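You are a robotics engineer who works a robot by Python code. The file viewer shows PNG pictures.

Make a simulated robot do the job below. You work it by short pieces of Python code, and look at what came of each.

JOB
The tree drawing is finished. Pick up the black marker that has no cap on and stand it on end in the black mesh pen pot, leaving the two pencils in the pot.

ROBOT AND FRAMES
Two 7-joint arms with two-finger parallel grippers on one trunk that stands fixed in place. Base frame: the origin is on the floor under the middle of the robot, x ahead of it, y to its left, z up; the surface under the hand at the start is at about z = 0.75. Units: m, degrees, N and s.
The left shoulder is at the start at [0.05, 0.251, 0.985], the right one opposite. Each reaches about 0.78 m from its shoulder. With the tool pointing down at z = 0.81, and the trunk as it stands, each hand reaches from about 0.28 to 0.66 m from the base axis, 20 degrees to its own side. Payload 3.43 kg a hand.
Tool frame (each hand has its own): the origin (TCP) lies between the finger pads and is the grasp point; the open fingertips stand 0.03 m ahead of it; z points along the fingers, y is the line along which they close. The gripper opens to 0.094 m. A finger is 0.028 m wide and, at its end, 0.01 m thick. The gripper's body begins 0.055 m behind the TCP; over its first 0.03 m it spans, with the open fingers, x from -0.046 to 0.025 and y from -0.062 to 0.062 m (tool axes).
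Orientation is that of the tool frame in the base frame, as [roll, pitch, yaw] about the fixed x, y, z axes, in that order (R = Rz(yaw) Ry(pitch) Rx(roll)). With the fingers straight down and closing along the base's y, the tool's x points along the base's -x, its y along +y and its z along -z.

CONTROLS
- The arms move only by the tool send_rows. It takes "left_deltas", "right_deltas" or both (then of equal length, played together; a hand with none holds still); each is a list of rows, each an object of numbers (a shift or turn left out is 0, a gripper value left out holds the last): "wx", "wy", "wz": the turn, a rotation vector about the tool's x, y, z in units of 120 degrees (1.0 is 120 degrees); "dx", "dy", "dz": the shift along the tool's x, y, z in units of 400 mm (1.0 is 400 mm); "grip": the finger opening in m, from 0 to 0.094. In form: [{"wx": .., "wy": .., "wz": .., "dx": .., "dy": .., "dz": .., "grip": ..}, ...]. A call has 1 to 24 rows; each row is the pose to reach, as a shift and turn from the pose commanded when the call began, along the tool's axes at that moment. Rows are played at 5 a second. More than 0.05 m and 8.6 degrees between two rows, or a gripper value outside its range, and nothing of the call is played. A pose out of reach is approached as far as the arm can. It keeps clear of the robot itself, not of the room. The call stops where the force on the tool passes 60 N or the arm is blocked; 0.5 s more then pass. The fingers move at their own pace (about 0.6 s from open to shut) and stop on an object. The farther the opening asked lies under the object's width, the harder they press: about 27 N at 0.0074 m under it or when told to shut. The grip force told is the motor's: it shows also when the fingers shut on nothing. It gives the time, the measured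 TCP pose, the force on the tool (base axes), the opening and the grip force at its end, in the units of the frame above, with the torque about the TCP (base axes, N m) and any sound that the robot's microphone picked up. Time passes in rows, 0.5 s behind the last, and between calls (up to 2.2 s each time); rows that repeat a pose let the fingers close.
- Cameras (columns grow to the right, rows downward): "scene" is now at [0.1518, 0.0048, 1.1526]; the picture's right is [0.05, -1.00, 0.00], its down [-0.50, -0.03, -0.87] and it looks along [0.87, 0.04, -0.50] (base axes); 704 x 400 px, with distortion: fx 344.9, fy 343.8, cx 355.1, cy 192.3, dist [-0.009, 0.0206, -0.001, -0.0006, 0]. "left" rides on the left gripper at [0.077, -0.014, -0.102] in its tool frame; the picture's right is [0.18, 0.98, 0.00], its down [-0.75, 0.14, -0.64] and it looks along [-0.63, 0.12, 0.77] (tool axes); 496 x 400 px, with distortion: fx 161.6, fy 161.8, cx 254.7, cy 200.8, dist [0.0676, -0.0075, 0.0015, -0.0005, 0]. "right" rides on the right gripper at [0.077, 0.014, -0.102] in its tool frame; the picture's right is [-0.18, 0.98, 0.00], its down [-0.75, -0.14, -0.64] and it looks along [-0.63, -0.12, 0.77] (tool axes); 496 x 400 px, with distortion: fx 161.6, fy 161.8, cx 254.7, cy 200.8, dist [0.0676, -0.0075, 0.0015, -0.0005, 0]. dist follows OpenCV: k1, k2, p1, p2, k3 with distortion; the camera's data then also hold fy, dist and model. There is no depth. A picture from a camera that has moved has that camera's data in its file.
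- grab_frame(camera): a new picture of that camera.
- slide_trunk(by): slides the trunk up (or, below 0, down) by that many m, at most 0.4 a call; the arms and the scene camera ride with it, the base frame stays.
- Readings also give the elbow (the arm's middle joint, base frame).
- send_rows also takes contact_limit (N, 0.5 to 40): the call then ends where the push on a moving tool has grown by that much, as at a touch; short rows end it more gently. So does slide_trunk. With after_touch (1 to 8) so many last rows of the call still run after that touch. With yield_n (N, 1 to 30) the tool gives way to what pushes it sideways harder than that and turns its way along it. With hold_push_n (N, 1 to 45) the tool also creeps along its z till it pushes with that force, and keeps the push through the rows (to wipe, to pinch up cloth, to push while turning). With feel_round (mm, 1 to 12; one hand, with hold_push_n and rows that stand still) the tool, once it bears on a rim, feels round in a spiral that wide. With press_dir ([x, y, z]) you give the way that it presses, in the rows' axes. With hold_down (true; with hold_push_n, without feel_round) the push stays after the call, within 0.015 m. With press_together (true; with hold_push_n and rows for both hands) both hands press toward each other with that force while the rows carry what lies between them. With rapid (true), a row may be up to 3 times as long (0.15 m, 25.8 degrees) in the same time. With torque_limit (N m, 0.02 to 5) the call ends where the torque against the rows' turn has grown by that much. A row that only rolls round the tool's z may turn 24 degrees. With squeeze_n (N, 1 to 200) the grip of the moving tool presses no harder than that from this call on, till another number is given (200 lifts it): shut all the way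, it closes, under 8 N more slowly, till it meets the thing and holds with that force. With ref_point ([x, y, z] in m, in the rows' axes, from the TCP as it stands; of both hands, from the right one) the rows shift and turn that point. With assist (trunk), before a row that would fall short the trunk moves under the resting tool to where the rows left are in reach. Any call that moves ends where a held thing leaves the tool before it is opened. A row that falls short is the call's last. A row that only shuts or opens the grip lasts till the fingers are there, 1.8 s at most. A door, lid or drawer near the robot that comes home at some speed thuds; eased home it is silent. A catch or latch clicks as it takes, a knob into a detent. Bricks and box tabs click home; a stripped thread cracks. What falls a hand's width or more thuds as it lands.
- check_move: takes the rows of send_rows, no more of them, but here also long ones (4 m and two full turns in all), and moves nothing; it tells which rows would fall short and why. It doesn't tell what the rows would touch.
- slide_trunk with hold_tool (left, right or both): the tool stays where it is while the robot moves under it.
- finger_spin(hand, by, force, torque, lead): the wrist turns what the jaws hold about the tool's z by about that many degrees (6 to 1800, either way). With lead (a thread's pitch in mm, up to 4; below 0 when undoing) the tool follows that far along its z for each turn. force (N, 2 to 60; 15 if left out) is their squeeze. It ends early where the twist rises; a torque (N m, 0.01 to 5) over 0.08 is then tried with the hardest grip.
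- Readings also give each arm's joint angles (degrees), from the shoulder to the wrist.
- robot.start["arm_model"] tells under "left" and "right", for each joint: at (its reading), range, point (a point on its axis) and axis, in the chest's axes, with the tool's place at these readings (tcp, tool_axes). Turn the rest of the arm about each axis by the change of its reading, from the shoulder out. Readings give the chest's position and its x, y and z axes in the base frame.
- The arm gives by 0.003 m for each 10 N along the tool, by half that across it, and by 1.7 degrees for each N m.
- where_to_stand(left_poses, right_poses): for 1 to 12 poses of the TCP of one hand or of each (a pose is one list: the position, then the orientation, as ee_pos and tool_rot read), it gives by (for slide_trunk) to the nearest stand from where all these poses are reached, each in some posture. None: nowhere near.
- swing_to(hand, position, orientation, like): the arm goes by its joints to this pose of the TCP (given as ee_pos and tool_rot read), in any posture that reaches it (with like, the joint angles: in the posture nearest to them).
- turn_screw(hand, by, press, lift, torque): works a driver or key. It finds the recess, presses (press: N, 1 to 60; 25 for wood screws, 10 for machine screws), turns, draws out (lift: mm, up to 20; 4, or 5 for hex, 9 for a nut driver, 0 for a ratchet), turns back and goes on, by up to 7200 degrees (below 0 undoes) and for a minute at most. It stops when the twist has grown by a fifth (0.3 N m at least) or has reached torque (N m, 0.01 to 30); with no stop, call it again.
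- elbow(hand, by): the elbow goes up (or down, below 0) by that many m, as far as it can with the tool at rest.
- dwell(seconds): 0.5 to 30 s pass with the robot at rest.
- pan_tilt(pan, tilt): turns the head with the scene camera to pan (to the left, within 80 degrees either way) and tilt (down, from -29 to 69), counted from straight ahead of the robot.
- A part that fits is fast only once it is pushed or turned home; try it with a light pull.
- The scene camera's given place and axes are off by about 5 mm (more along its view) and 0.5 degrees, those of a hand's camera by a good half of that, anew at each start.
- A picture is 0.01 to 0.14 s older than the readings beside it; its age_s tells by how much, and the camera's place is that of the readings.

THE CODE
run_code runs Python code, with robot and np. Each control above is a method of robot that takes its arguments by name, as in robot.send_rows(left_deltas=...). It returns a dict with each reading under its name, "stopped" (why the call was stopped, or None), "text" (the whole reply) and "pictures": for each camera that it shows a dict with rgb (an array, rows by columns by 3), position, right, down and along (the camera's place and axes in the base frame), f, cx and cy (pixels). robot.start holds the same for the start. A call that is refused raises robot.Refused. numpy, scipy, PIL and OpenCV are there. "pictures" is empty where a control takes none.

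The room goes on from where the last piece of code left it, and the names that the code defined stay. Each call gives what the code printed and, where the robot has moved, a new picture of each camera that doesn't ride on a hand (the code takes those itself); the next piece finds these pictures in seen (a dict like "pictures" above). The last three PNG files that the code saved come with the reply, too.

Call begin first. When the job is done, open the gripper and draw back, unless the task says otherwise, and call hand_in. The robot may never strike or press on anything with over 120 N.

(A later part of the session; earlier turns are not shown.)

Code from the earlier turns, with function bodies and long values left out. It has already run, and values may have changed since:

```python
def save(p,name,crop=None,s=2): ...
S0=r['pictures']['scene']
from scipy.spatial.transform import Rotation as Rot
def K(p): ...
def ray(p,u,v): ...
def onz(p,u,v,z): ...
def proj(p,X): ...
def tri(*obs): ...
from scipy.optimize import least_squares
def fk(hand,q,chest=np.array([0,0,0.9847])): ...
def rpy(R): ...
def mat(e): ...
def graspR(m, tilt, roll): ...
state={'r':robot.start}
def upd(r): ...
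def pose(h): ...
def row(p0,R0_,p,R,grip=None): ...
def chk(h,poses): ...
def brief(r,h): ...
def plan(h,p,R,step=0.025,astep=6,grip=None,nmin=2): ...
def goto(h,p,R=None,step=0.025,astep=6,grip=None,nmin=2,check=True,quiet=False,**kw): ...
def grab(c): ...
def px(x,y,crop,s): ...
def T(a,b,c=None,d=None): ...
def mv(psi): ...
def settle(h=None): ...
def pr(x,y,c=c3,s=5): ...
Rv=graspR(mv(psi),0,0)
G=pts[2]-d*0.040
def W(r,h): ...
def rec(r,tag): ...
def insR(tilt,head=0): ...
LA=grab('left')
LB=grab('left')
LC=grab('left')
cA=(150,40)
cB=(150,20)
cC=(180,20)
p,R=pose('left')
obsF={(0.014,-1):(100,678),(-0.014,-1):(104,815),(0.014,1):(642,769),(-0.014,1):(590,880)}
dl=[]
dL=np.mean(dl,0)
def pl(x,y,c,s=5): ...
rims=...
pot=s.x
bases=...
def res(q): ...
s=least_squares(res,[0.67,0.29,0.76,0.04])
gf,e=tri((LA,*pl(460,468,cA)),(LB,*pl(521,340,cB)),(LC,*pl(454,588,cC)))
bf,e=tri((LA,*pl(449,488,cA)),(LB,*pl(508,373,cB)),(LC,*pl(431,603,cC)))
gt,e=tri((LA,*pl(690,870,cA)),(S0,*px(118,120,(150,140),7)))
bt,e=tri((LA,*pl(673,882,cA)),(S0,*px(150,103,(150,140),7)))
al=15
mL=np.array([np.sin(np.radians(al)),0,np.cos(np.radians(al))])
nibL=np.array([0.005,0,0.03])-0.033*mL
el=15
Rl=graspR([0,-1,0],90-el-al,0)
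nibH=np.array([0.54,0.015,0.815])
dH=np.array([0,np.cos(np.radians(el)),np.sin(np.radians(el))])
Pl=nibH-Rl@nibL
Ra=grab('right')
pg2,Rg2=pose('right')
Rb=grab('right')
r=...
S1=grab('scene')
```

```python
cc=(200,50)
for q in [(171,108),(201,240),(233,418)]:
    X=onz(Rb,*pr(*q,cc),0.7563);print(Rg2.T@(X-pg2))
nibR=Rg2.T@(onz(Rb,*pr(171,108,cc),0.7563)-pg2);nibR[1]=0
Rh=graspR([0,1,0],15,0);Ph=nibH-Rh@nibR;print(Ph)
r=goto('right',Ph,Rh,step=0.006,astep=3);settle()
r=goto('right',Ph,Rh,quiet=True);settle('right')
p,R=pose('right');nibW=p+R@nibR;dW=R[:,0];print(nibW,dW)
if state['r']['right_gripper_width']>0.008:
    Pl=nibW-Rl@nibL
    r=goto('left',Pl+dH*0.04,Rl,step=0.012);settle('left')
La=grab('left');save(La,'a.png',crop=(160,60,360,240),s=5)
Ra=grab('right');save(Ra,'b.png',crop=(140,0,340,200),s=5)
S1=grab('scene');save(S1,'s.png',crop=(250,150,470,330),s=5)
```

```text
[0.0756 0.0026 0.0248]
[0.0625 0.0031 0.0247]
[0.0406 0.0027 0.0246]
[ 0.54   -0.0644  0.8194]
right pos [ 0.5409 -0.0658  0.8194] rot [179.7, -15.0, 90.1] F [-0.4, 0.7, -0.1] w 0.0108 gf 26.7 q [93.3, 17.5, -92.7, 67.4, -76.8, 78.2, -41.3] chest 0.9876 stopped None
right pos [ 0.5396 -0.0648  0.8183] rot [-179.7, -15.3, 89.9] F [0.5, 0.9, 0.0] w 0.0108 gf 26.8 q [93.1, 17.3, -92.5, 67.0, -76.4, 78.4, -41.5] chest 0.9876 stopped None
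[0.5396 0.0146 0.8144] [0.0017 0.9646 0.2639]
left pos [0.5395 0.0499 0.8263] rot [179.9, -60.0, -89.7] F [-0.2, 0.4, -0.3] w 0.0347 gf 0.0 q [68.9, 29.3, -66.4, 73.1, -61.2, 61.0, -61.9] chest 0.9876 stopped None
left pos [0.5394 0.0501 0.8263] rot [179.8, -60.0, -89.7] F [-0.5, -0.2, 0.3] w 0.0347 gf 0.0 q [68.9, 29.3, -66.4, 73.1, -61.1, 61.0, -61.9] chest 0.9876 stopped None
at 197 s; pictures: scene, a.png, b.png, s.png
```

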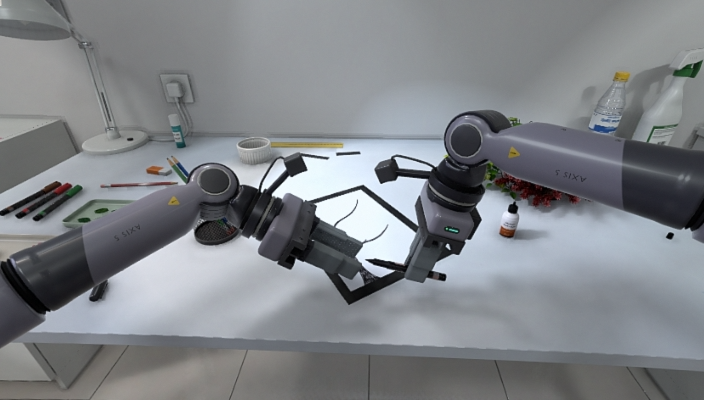

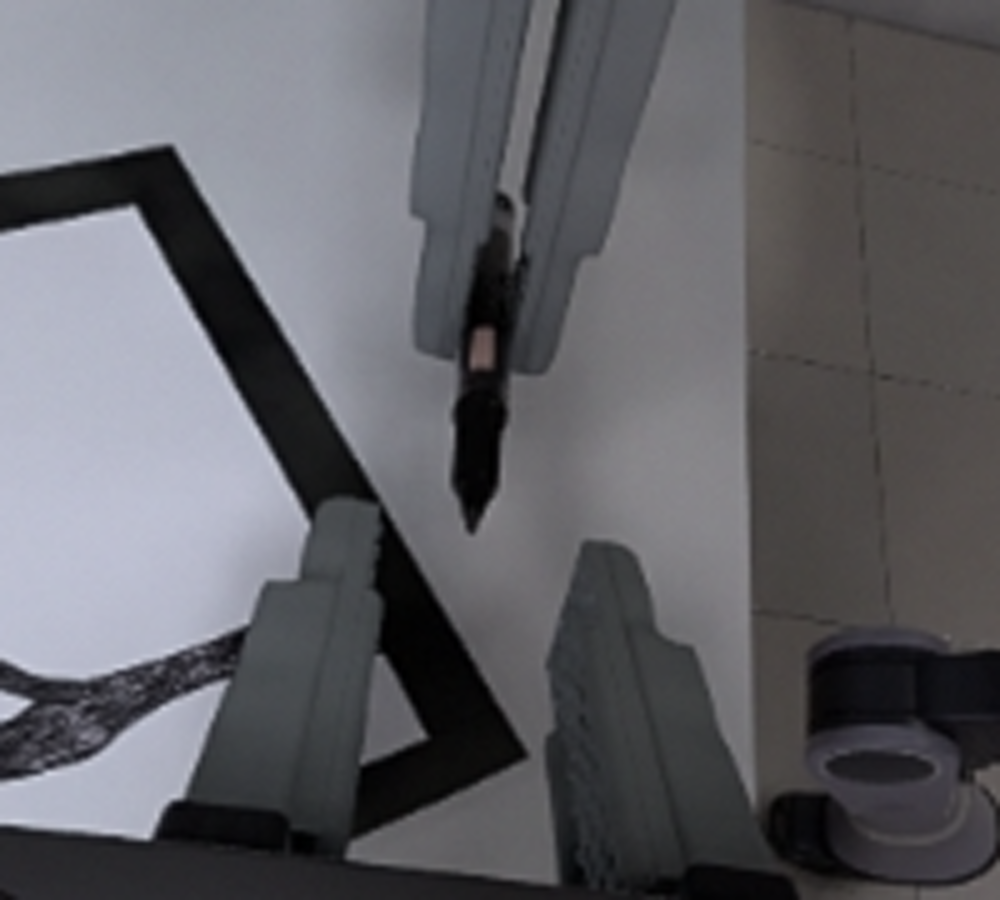

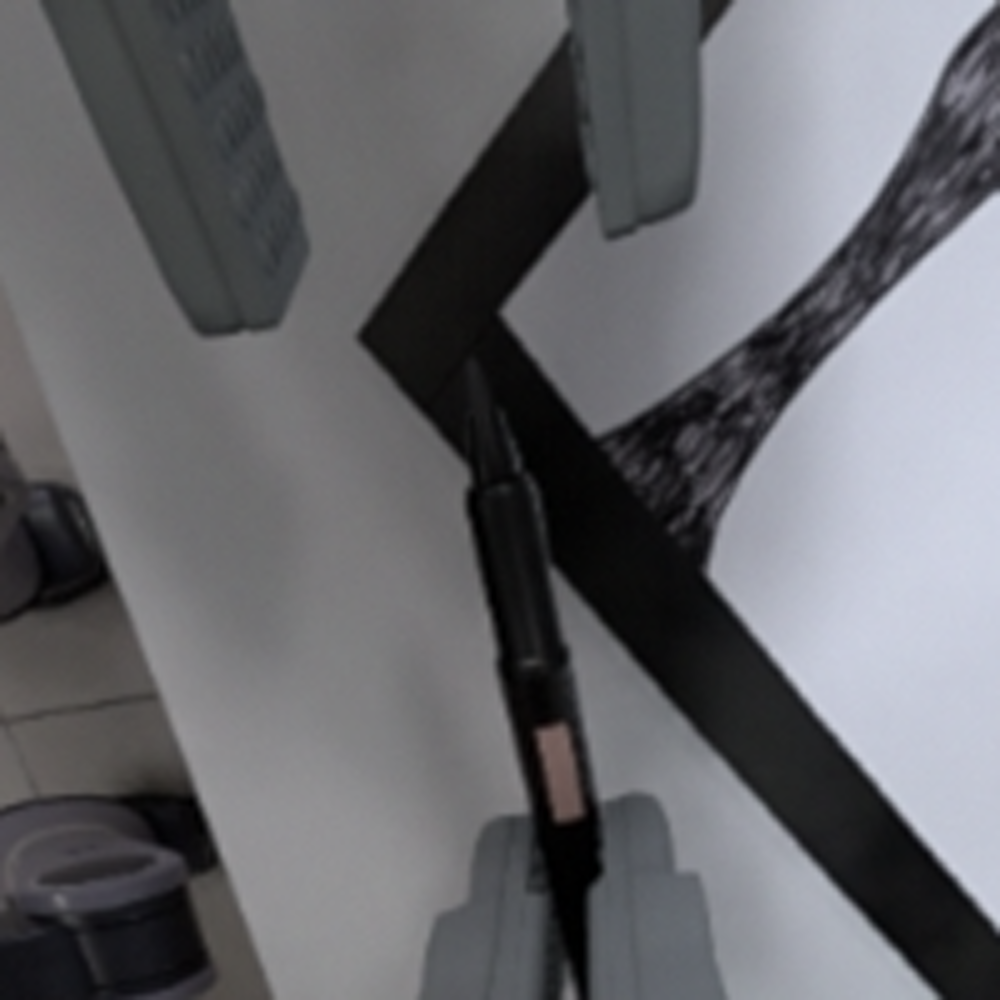

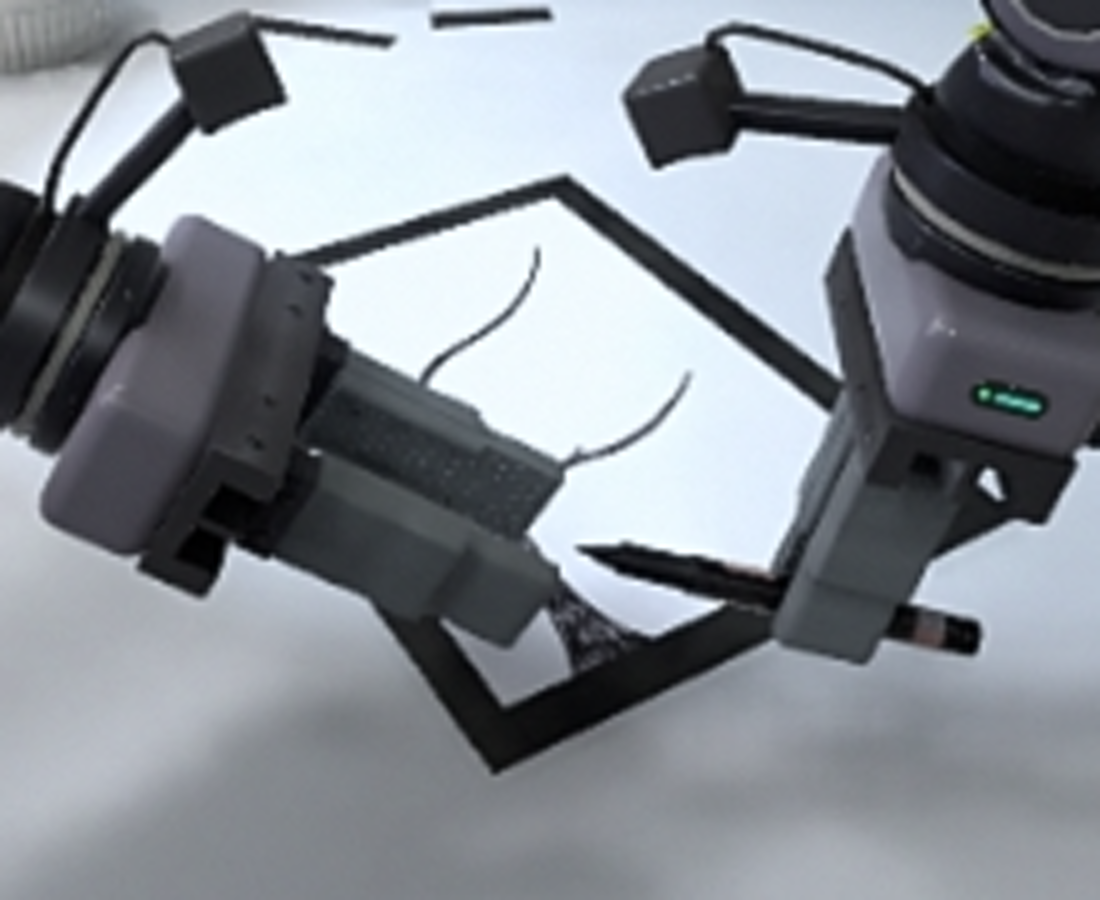

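```python
Pl2=Pl+[0.001,0,0.0005]
r=goto('left',Pl2,Rl,step=0.005,grip=0.022,contact_limit=4);settle('left');print(Pl2);brief(state['r'],'right')
La=grab('left');save(La,'a.png',crop=(160,60,360,240),s=5)
Ra=grab('right');save(Ra,'b.png',crop=(140,0,340,200),s=5)
S1=grab('scene');save(S1,'s.png',crop=(250,150,470,330),s=5)
```

```text
left pos [0.5391 0.0132 0.816 ] rot [179.7, -59.9, -89.8] F [0.5, 0.4, 0.7] w 0.0216 gf 0.1 q [68.8, 23.7, -67.9, 70.2, -63.2, 58.4, -61.1] chest 0.9876 stopped None
left pos [0.5399 0.011  0.817 ] rot [179.7, -60.0, -90.1] F [0.7, 0.7, -0.1] w 0.0216 gf 0.1 q [68.8, 23.6, -67.8, 70.0, -63.1, 58.5, -61.2] chest 0.9876 stopped None
[0.5406 0.0112 0.817 ]
right pos [ 0.5396 -0.0648  0.8183] rot [-179.7, -15.3, 89.9] F [0.1, 0.3, -1.1] w 0.0108 gf 27.4 q [93.1, 17.3, -92.5, 67.1, -76.4, 78.4, -41.5] chest 0.9876 stopped None
at 200 s; pictures: scene, a.png, b.png, s.png
```

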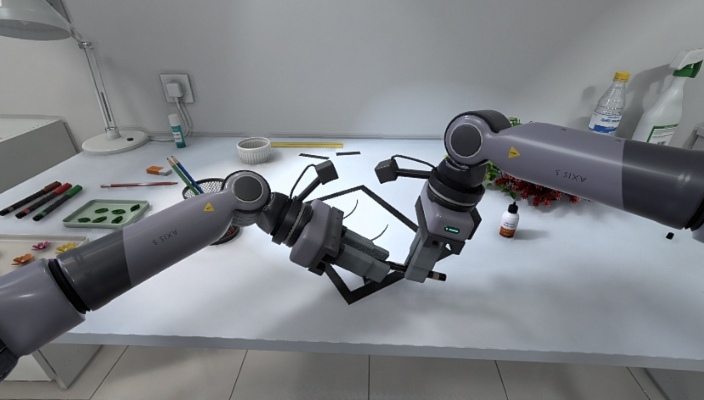

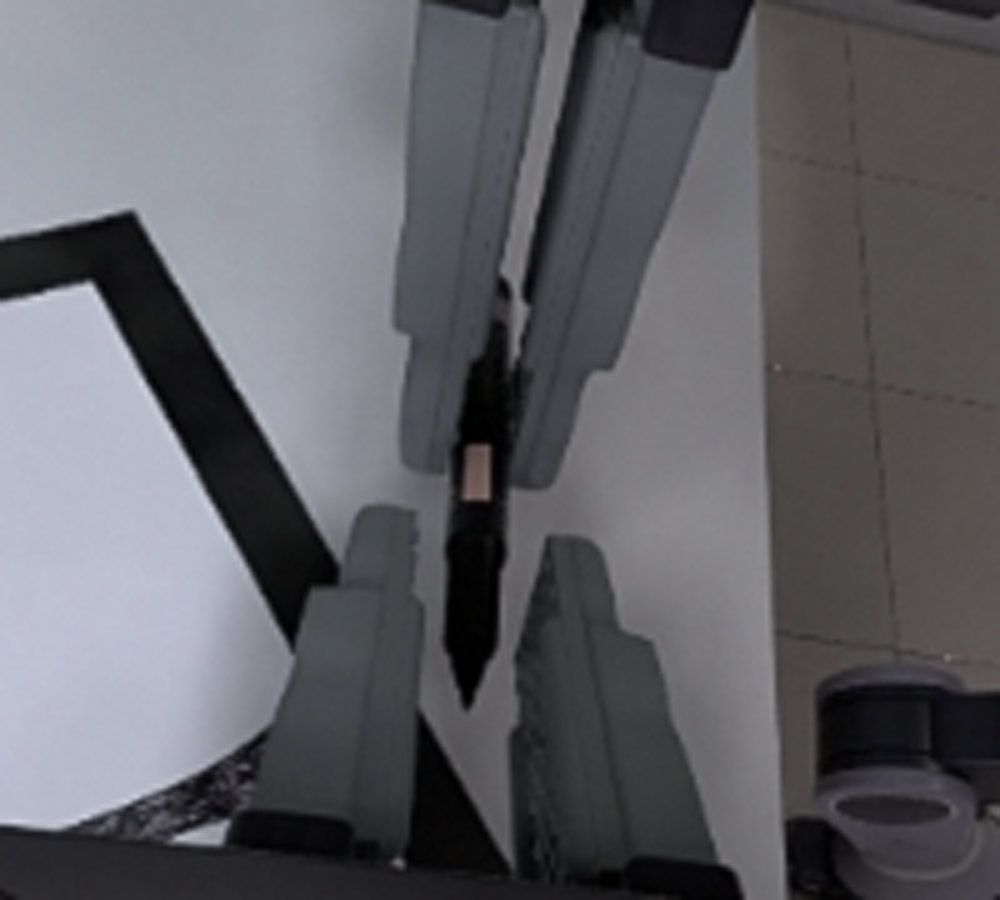

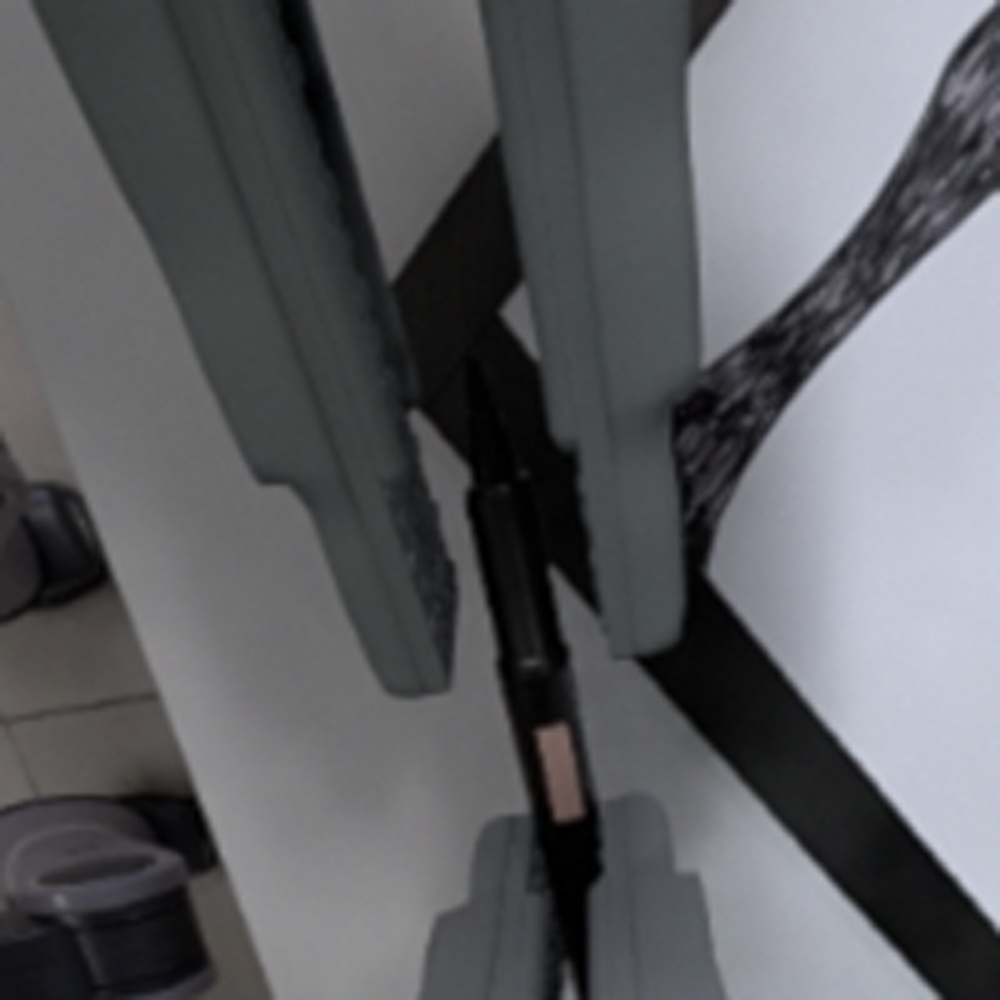

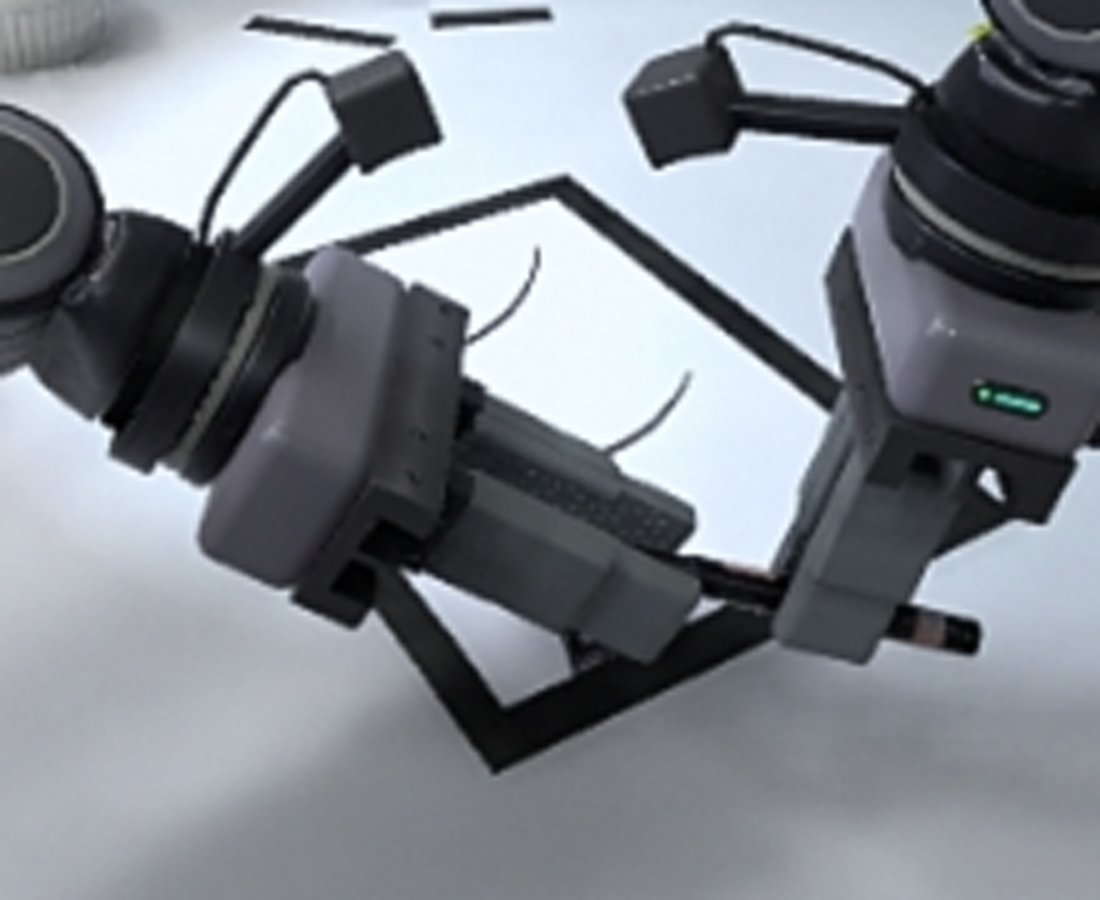

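```python
r=upd(robot.send_rows(left_deltas=[dict(grip=0.015)]*3));brief(r,'left')
r=upd(robot.send_rows(left_deltas=[dict(grip=0.0)]*5));settle('left');brief(state['r'],'right')
r=state['r']
Lb=grab('left')
pL,RL=pose('left');p,R=pose('right');nibL2=RL.T@(p+R@nibR-pL);mL2=-RL.T@R[:,0];print(nibL2,mL2)
if 0.006<r['left_gripper_width']<0.013 and r['left_grip_force']>20:
    r=upd(robot.send_rows(right_deltas=[dict(grip=0.03)]*4));settle('right');brief(state['r'],'left')
Lc=grab('left');save(np.hstack([q['rgb'][60:240,200:310] for q in (Lb,Lc)]),'a.png',s=5)
S1=grab('scene');save(S1,'s.png',crop=(250,150,470,330),s=5)
```

```text
left pos [0.5399 0.011  0.817 ] rot [179.7, -60.0, -90.1] F [-0.3, -0.4, 0.0] w 0.0148 gf 0.1 q [68.8, 23.6, -67.8, 70.0, -63.1, 58.5, -61.2] chest 0.9876 stopped None
left pos [0.54   0.0112 0.8171] rot [179.8, -60.0, -90.1] F [-0.1, 1.5, 0.4] w 0.0085 gf 27.4 q [68.8, 23.6, -67.9, 70.1, -63.1, 58.5, -61.2] chest 0.9876 stopped None
right pos [ 0.5396 -0.0649  0.8182] rot [-179.6, -15.3, 89.9] F [0.9, -1.1, -0.1] w 0.0108 gf 27.0 q [93.1, 17.3, -92.5, 67.0, -76.4, 78.4, -41.4] chest 0.9876 stopped None
[-0.0041  0.0004 -0.0014] [ 0.2538 -0.0034  0.9673]
right pos [ 0.5396 -0.0649  0.8182] rot [-179.6, -15.3, 89.9] F [-0.5, 0.0, -0.8] w 0.0297 gf 0.0 q [93.1, 17.3, -92.5, 67.0, -76.4, 78.4, -41.4] chest 0.9876 stopped None
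left pos [0.5399 0.0109 0.817 ] rot [179.7, -60.0, -90.1] F [-0.5, -0.2, 0.2] w 0.0085 gf 27.4 q [68.9, 23.6, -67.9, 70.0, -63.1, 58.5, -61.2] chest 0.9876 stopped None
at 205 s; pictures: scene, a.png, s.png
```

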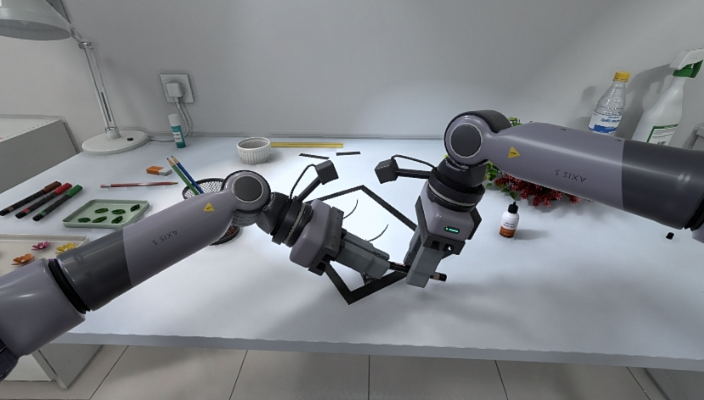

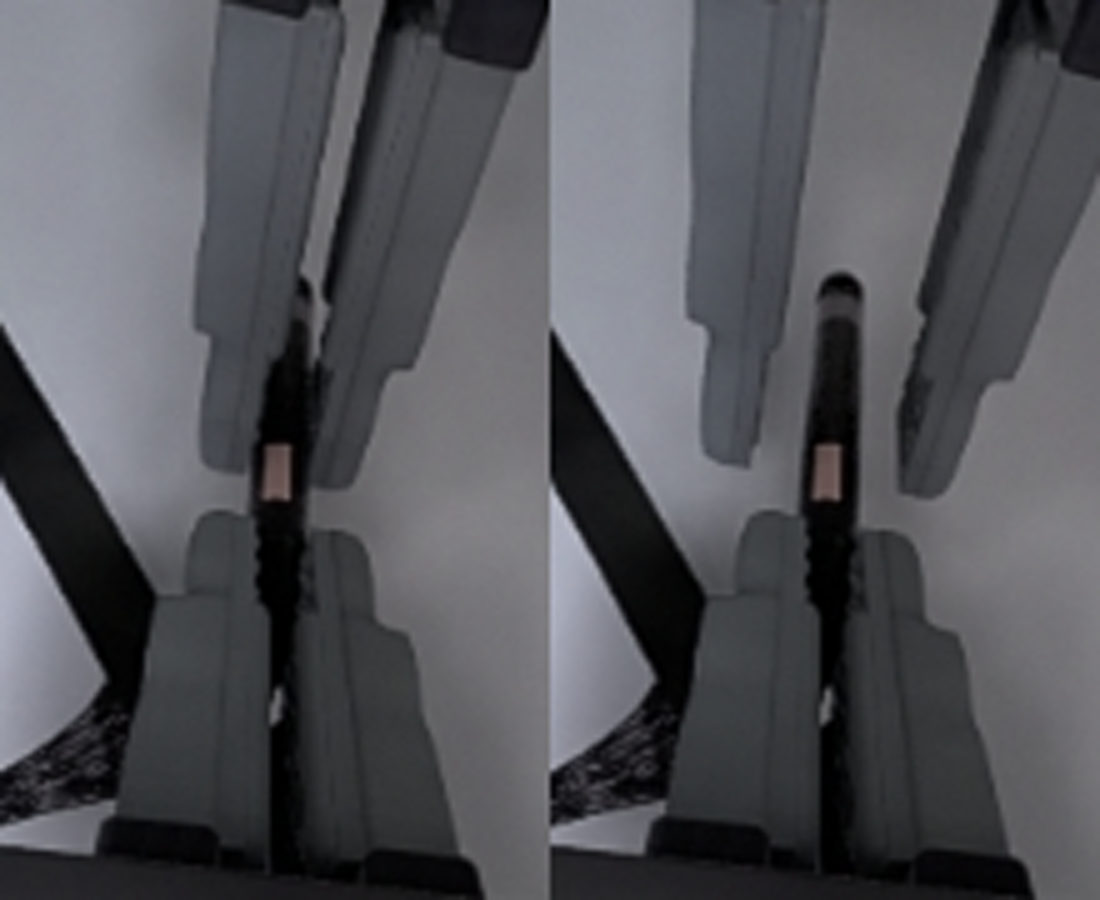

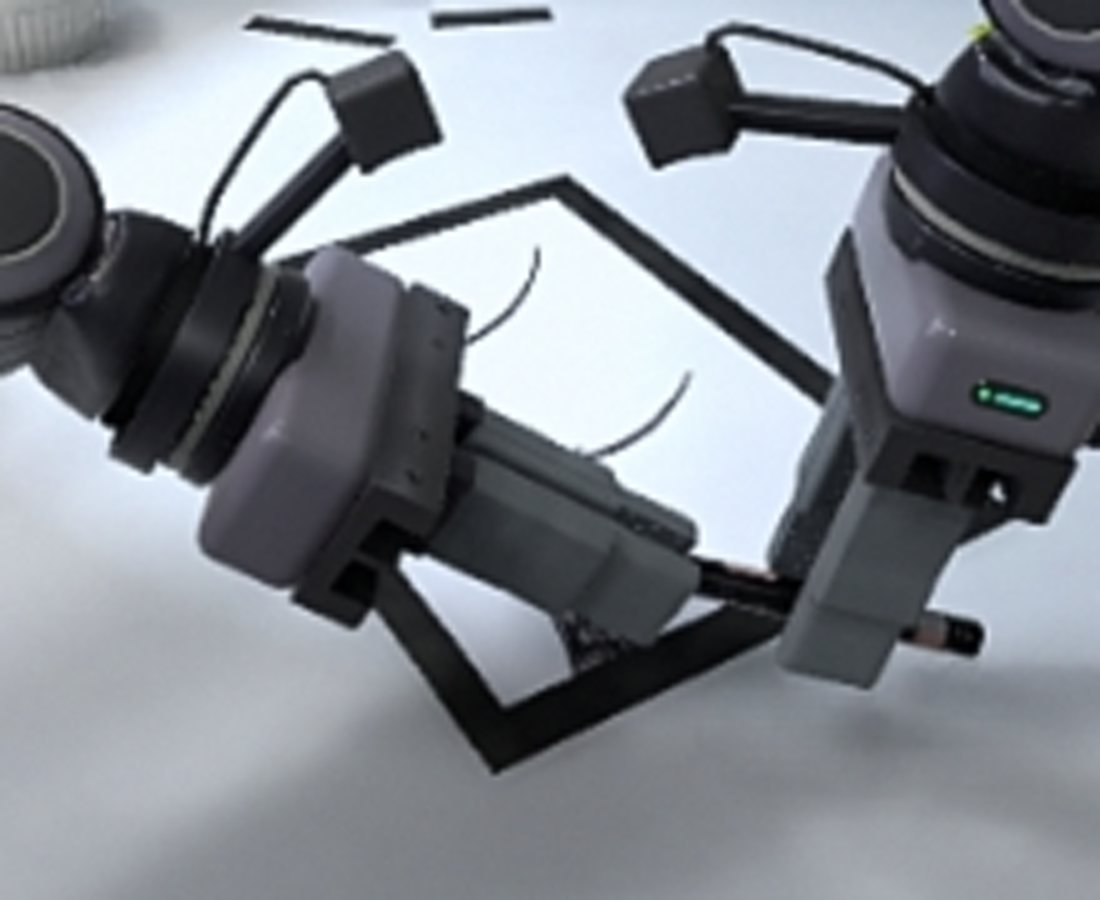

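```python
p,R=pose('right')
r=goto('right',p-R[:,2]*0.05+[0,-0.01,0],R,step=0.01,quiet=True);settle()
r=goto('right',[0.52,-0.14,0.92],R,step=0.02);settle('left')
Ld=grab('left')
endL=nibL2+0.120*mL2;endL[1]=0;print(endL)
Rm=graspR([0,-1,0],20,0)
r=goto('left',np.array([0.54,0.06,0.79])-Rm@endL,Rm,step=0.012,astep=4);settle()
if not r['stopped']:
    Ri=insR(15)
    r=goto('left',np.array([0.57,0.17,0.79])-Ri@endL,Ri,step=0.012,astep=5);settle('left')
Le=grab('left');save(np.hstack([q['rgb'][60:240,200:310] for q in (Ld,Le)]),'a.png',s=5)
```

```text
right pos [ 0.5197 -0.1387  0.9187] rot [-179.7, -15.3, 89.9] F [0.3, -0.5, -0.1] w 0.0297 gf 0.1 q [102.2, 29.8, -87.6, 75.7, -71.1, 89.8, -42.1] chest 0.9876 stopped None
left pos [0.5399 0.0109 0.817 ] rot [179.7, -60.0, -90.1] F [0.3, -0.9, -0.1] w 0.0085 gf 26.9 q [68.9, 23.6, -67.9, 70.0, -63.1, 58.5, -61.2] chest 0.9876 stopped None
[0.0263 0.     0.1146]
left pos [0.5401 0.1262 0.8893] rot [-179.5, -19.8, -90.0] F [-1.3, -0.8, 0.7] w 0.0085 gf 26.9 q [94.0, 27.7, -80.7, 71.4, -76.3, 87.3, -44.8] chest 0.9876 stopped None
left pos [0.5671 0.1686 0.9071] rot [-180.0, 14.8, -179.8] F [-0.8, 0.3, 0.3] w 0.0085 gf 26.8 q [100.5, 27.6, -87.2, 76.1, -93.9, 89.8, -131.3] chest 0.9906 stopped None
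left pos [0.5671 0.1686 0.9074] rot [-180.0, 14.8, -179.7] F [-0.7, -0.9, -0.3] w 0.0085 gf 26.9 q [100.5, 27.5, -87.2, 76.1, -93.9, 89.9, -131.2] chest 0.9906 stopped None
at 217 s; pictures: scene, a.png
```

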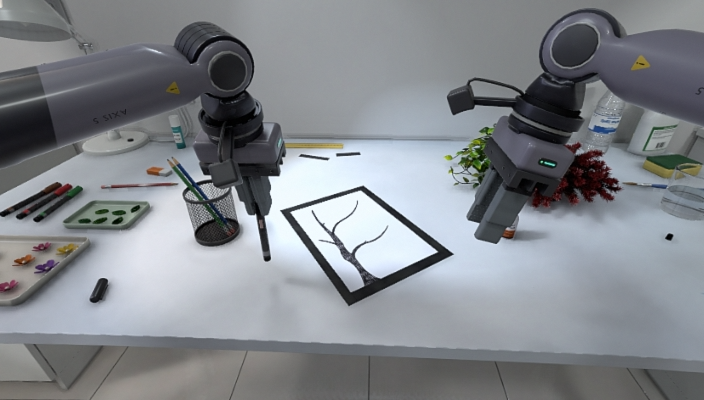

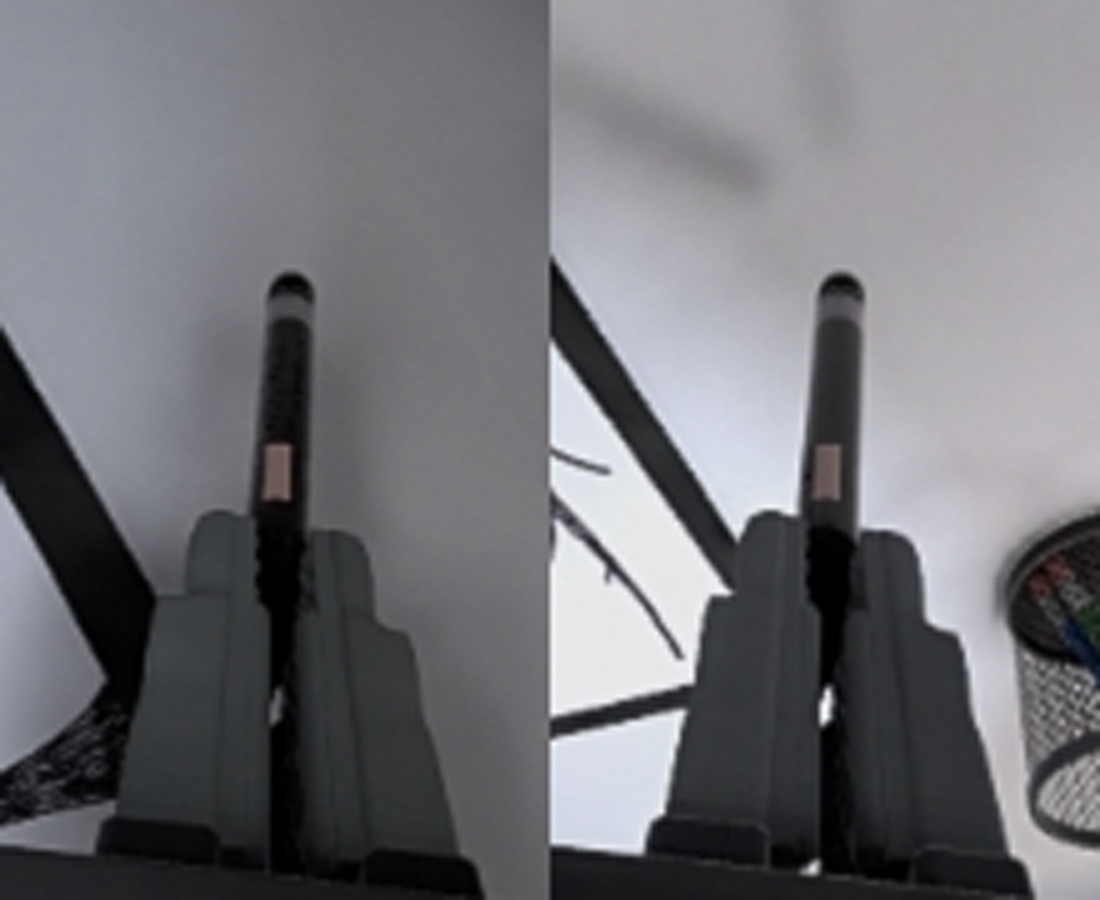

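```python
gr=onz(LB,*pl(716,652,cB),0.848);print('green at rim',gr-[pot[0],pot[1],0])
C=np.array([0.679,0.298,0])
p,R=pose('left')
r=goto('left',np.array([0.59,0.22,0.875])-Ri@endL,Ri,step=0.015,quiet=True);settle()
if not r['stopped']:
    r=goto('left',C+[-0.021,0.007,0.868]-Ri@endL,Ri,step=0.01);settle('left')
Rs=graspR([0.15,1,0],75,0)
r=goto('right',[0.62,0.06,0.85],Rs,step=0.025,grip=0.094);settle('right')
def views(tag=''):
    global Lx,Rx,Sx
    Lx=grab('left');Rx=grab('right');Sx=grab('scene')
    save(Lx,'a.png',crop=(180,50,340,210),s=6)
    u,v=proj(Rx,C+[0,0,0.84])[0].astype(int);u=int(np.clip(u,80,416));v=int(np.clip(v,80,320))
    globals()['cR']=(u-80,v-80);save(np.ascontiguousarray(Rx['rgb'][v-80:v+80,u-80:u+80]),'b.png',s=6)
    save(Sx,'c.png',crop=(140,110,290,260),s=6)
views()
```

```text
green at rim [0.0073 0.0352 0.848 ]
NOT MOVED: left hand would fall short: row 12 (row 12: joint 7 at its end (1 is at the shoulder); short by 0.007 m and 0.0 degrees; another posture of the arm reaches the last pose; with assist the robot looks for a place from which the rows are in reach)
left pos [0.5833 0.2208 0.9926] rot [-179.9, 14.7, 179.8] F [0.0, 0.3, -0.2] w 0.0085 gf 27.8 q [108.0, 27.4, -84.3, 62.8, -90.6, 97.6, -144.7] chest 0.9906 stopped None
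right pos [0.6221 0.0588 0.852 ] rot [-180.0, -74.9, 81.7] F [0.1, -0.2, 0.8] w 0.0939 gf 0.0 q [71.6, 3.2, -60.9, 38.0, -53.0, 54.3, -76.9] chest 0.9906 stopped None
right pos [0.6223 0.0586 0.8523] rot [179.6, -74.7, 82.0] F [0.4, 0.3, -0.1] w 0.0939 gf 0.1 q [71.6, 3.3, -61.0, 38.2, -53.1, 54.1, -76.7] chest 0.9906 stopped None
at 223 s; pictures: scene, a.png, b.png, c.png
```

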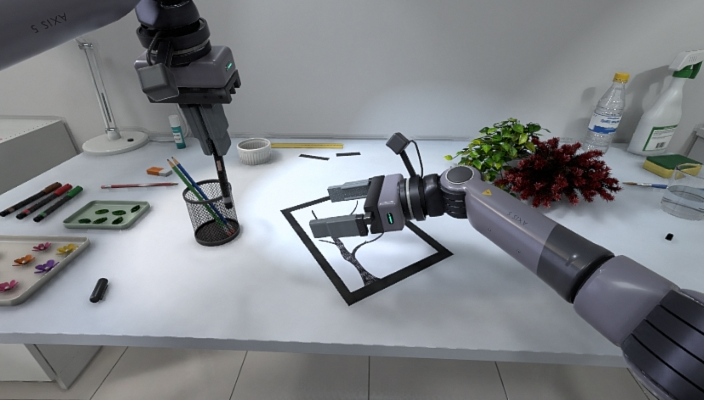

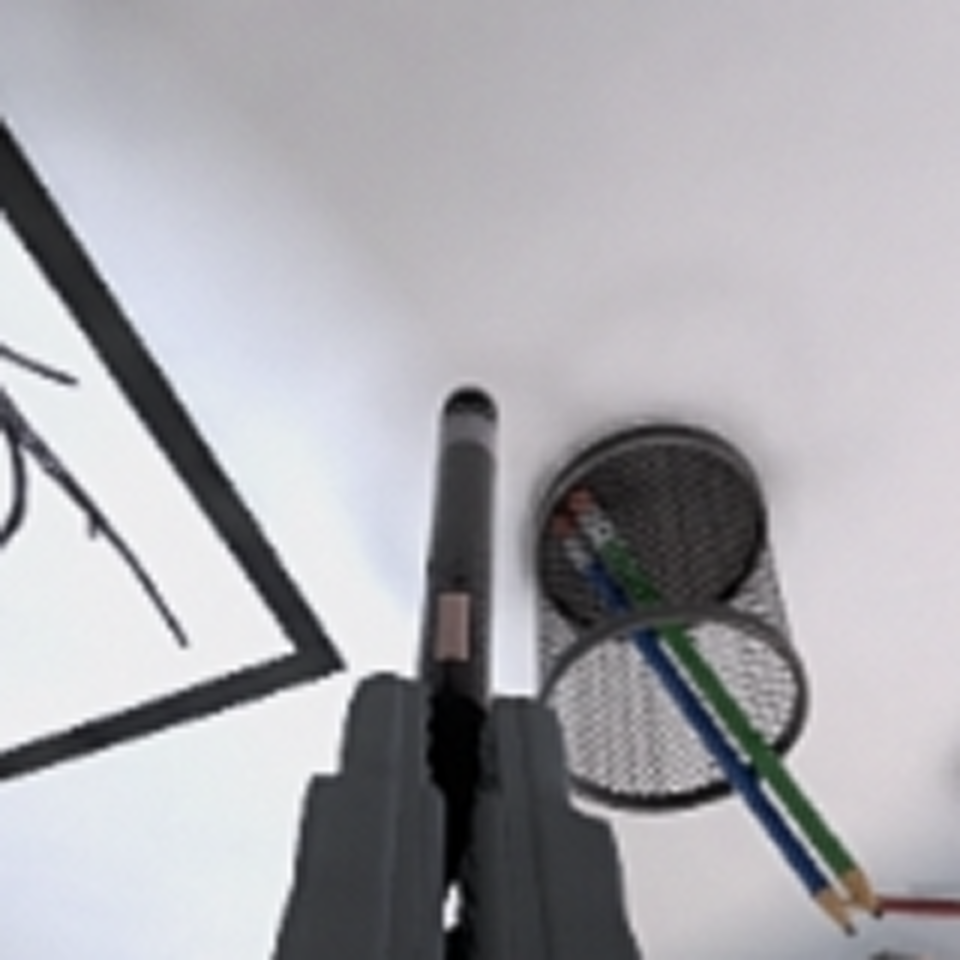

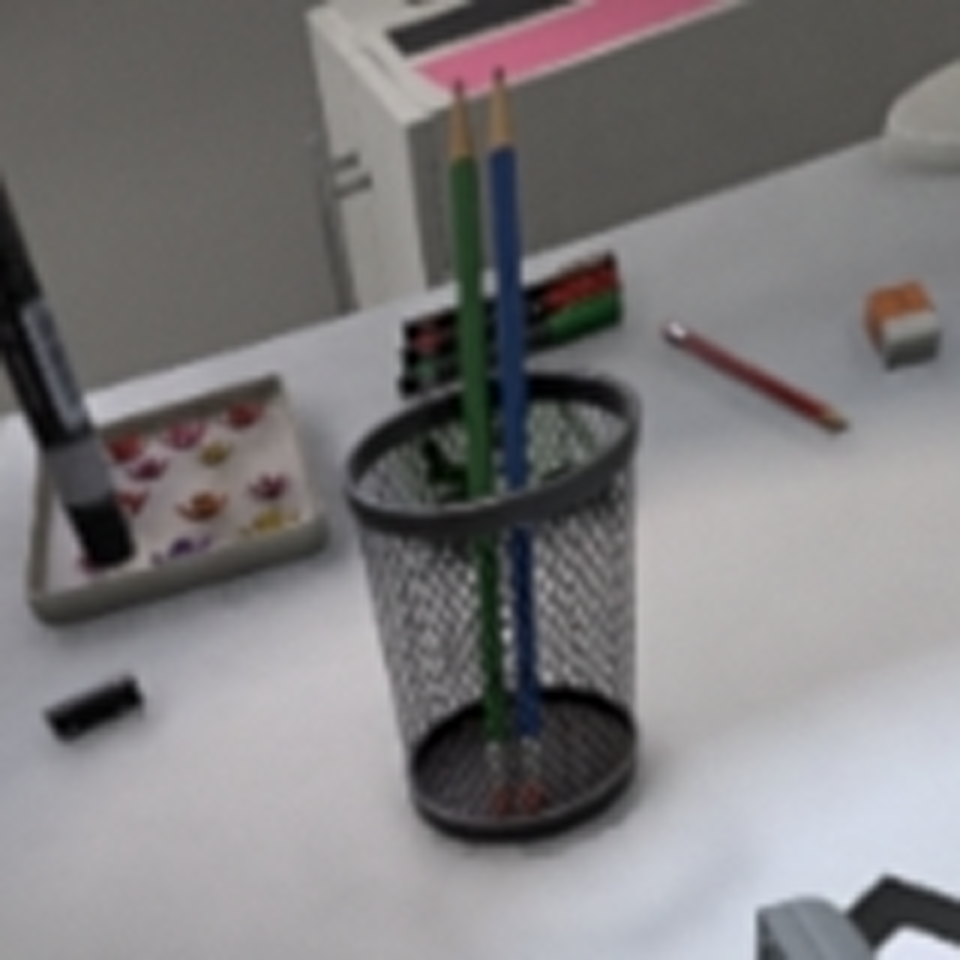

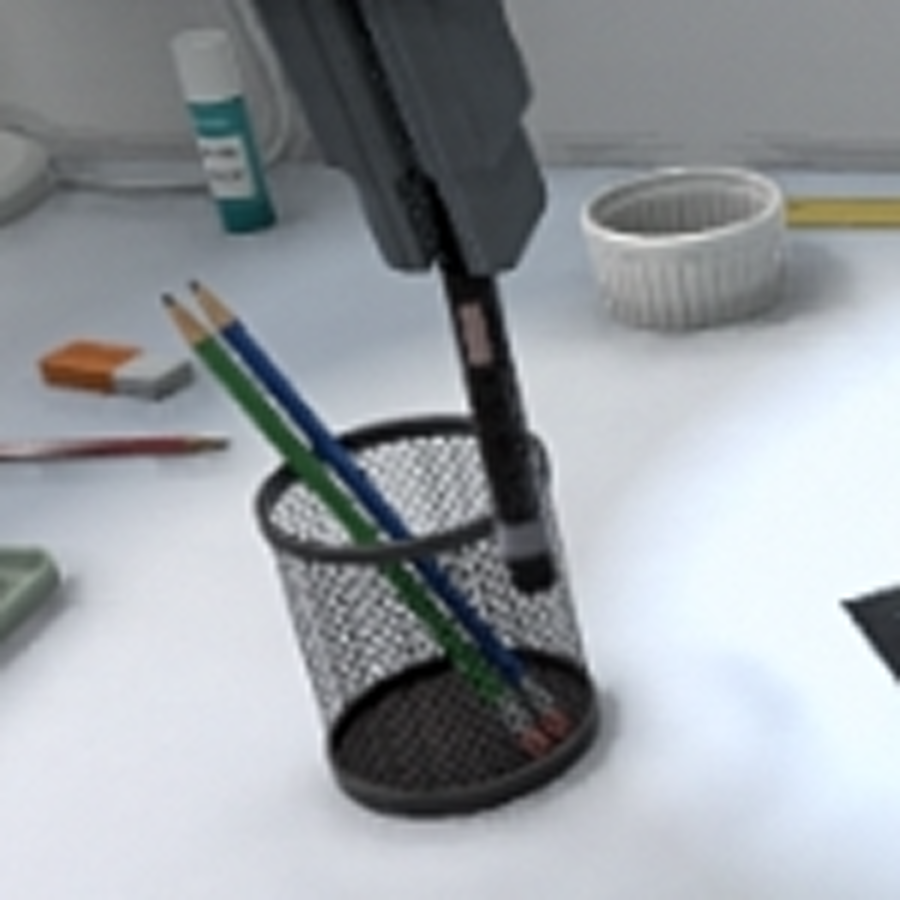

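```python
def leanR(deg,head=12):
    n=np.array([-0.97,0.24,0]);ax=np.cross([0,0,1],n)
    return Rot.from_rotvec(ax/np.linalg.norm(ax)*np.radians(deg)).as_matrix()@insR(15,head)
Ri=leanR(5);print(Ri@mL2)
print(chk('left',[(C+[-0.019,0.007,z]-Ri@endL,Ri) for z in (0.868,0.82,0.755)]))
r=goto('left',C+[-0.019,0.007,0.868]-Ri@endL,Ri,step=0.01,astep=3);settle('left')
p,R=pose('left');print('end',p+R@endL-C)
views()
```

```text
[ 0.0904 -0.0231 -0.9956]
every row is in reach
left pos [0.6466 0.3057 0.9853] rot [-178.1, 19.7, -167.4] F [0.5, 0.2, 0.3] w 0.0085 gf 27.3 q [106.7, 24.7, -86.1, 40.7, -96.0, 90.3, -152.2] chest 0.9906 stopped None
left pos [0.6465 0.3057 0.9852] rot [-178.1, 19.7, -167.4] F [-0.1, -0.7, 0.6] w 0.0085 gf 26.7 q [106.7, 24.8, -86.1, 40.8, -96.1, 90.3, -152.2] chest 0.9906 stopped None
end [-0.0182  0.007   0.8685]
at 226 s; pictures: scene, a.png, b.png, c.png
```

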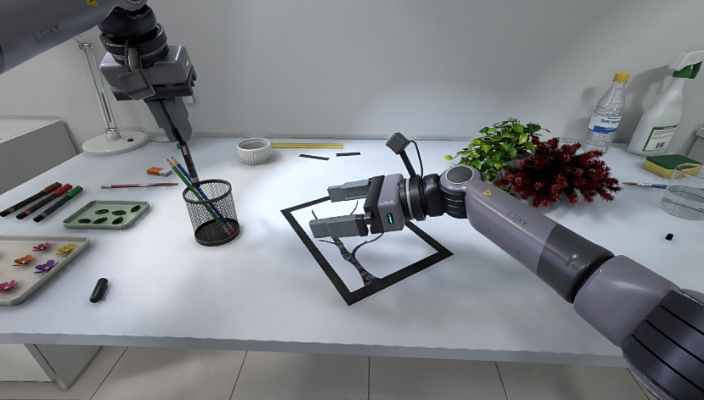

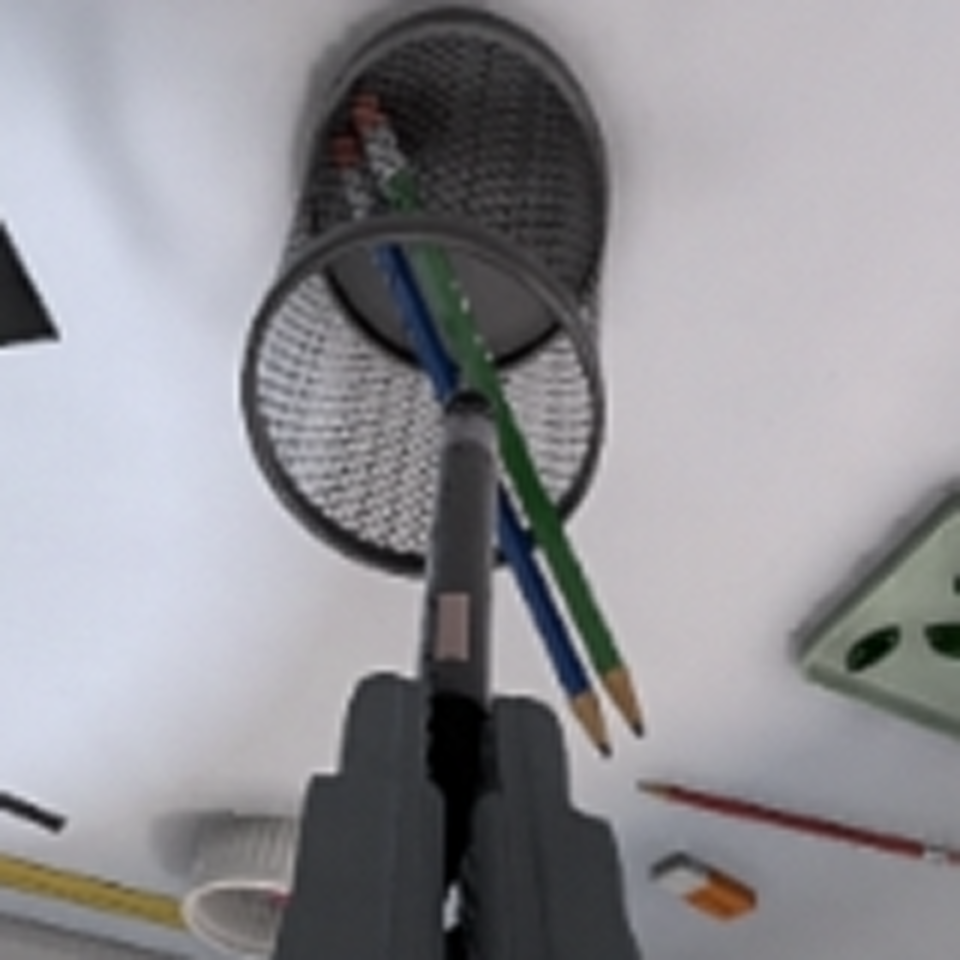

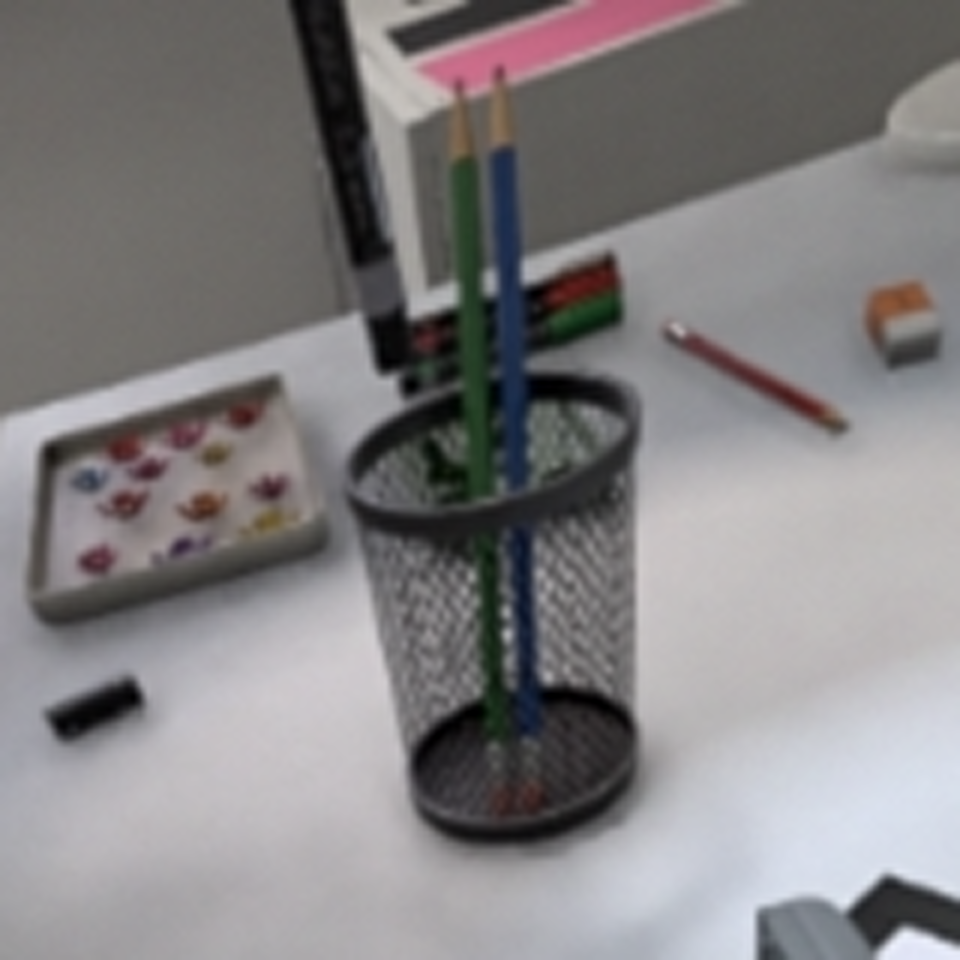

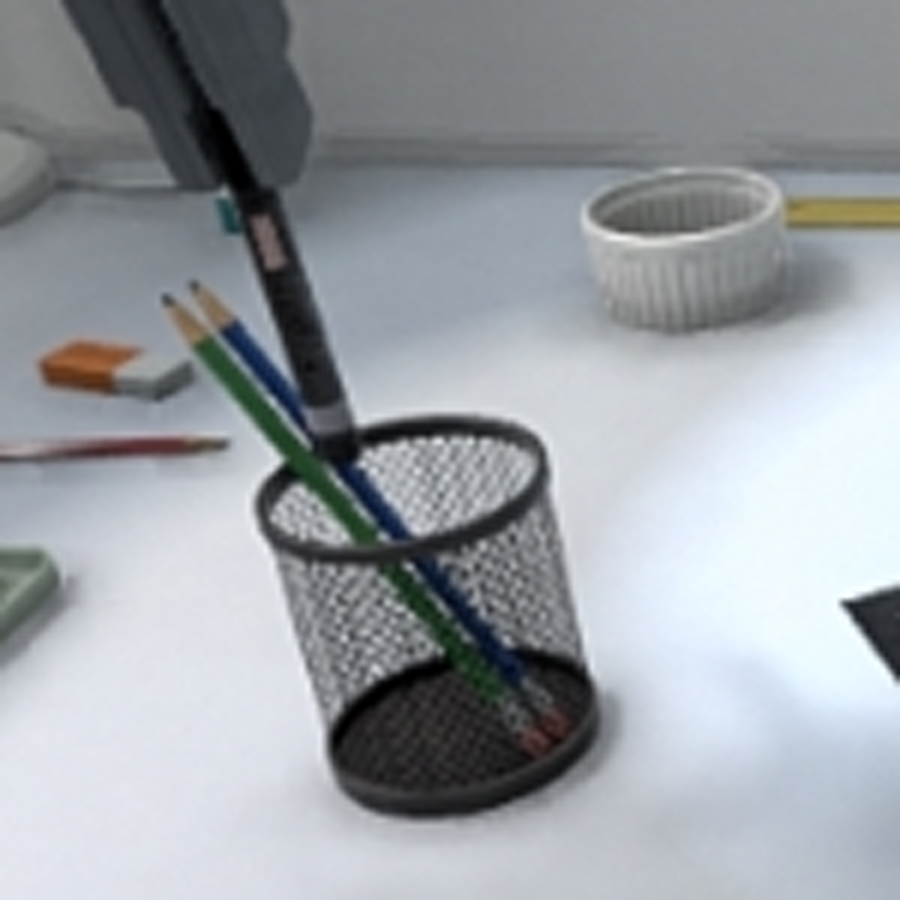

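```python
r=goto('left',C+[-0.017,0.006,0.825]-Ri@endL,Ri,step=0.005,contact_limit=3);settle()
if not r['stopped']:
    r=goto('left',C+[-0.016,0.006,0.79]-Ri@endL,Ri,step=0.005,contact_limit=3);settle()
p,R=pose('left');print('end',p+R@endL-C)
views()
```

```text
left pos [0.6479 0.3048 0.9421] rot [-177.6, 19.6, -167.2] F [1.2, 0.1, -0.1] w 0.0085 gf 27.4 q [102.3, 28.3, -86.5, 47.6, -96.6, 86.2, -148.6] chest 0.9906 stopped None
left pos [0.6504 0.3068 0.9059] rot [-177.6, 19.6, -167.2] F [-1.0, -1.2, 0.3] w 0.0085 gf 27.1 q [98.8, 30.0, -87.1, 50.6, -97.5, 82.6, -146.9] chest 0.9905 stopped None
end [-0.0143  0.0068  0.7894]
at 231 s; pictures: scene, a.png, b.png, c.png
```

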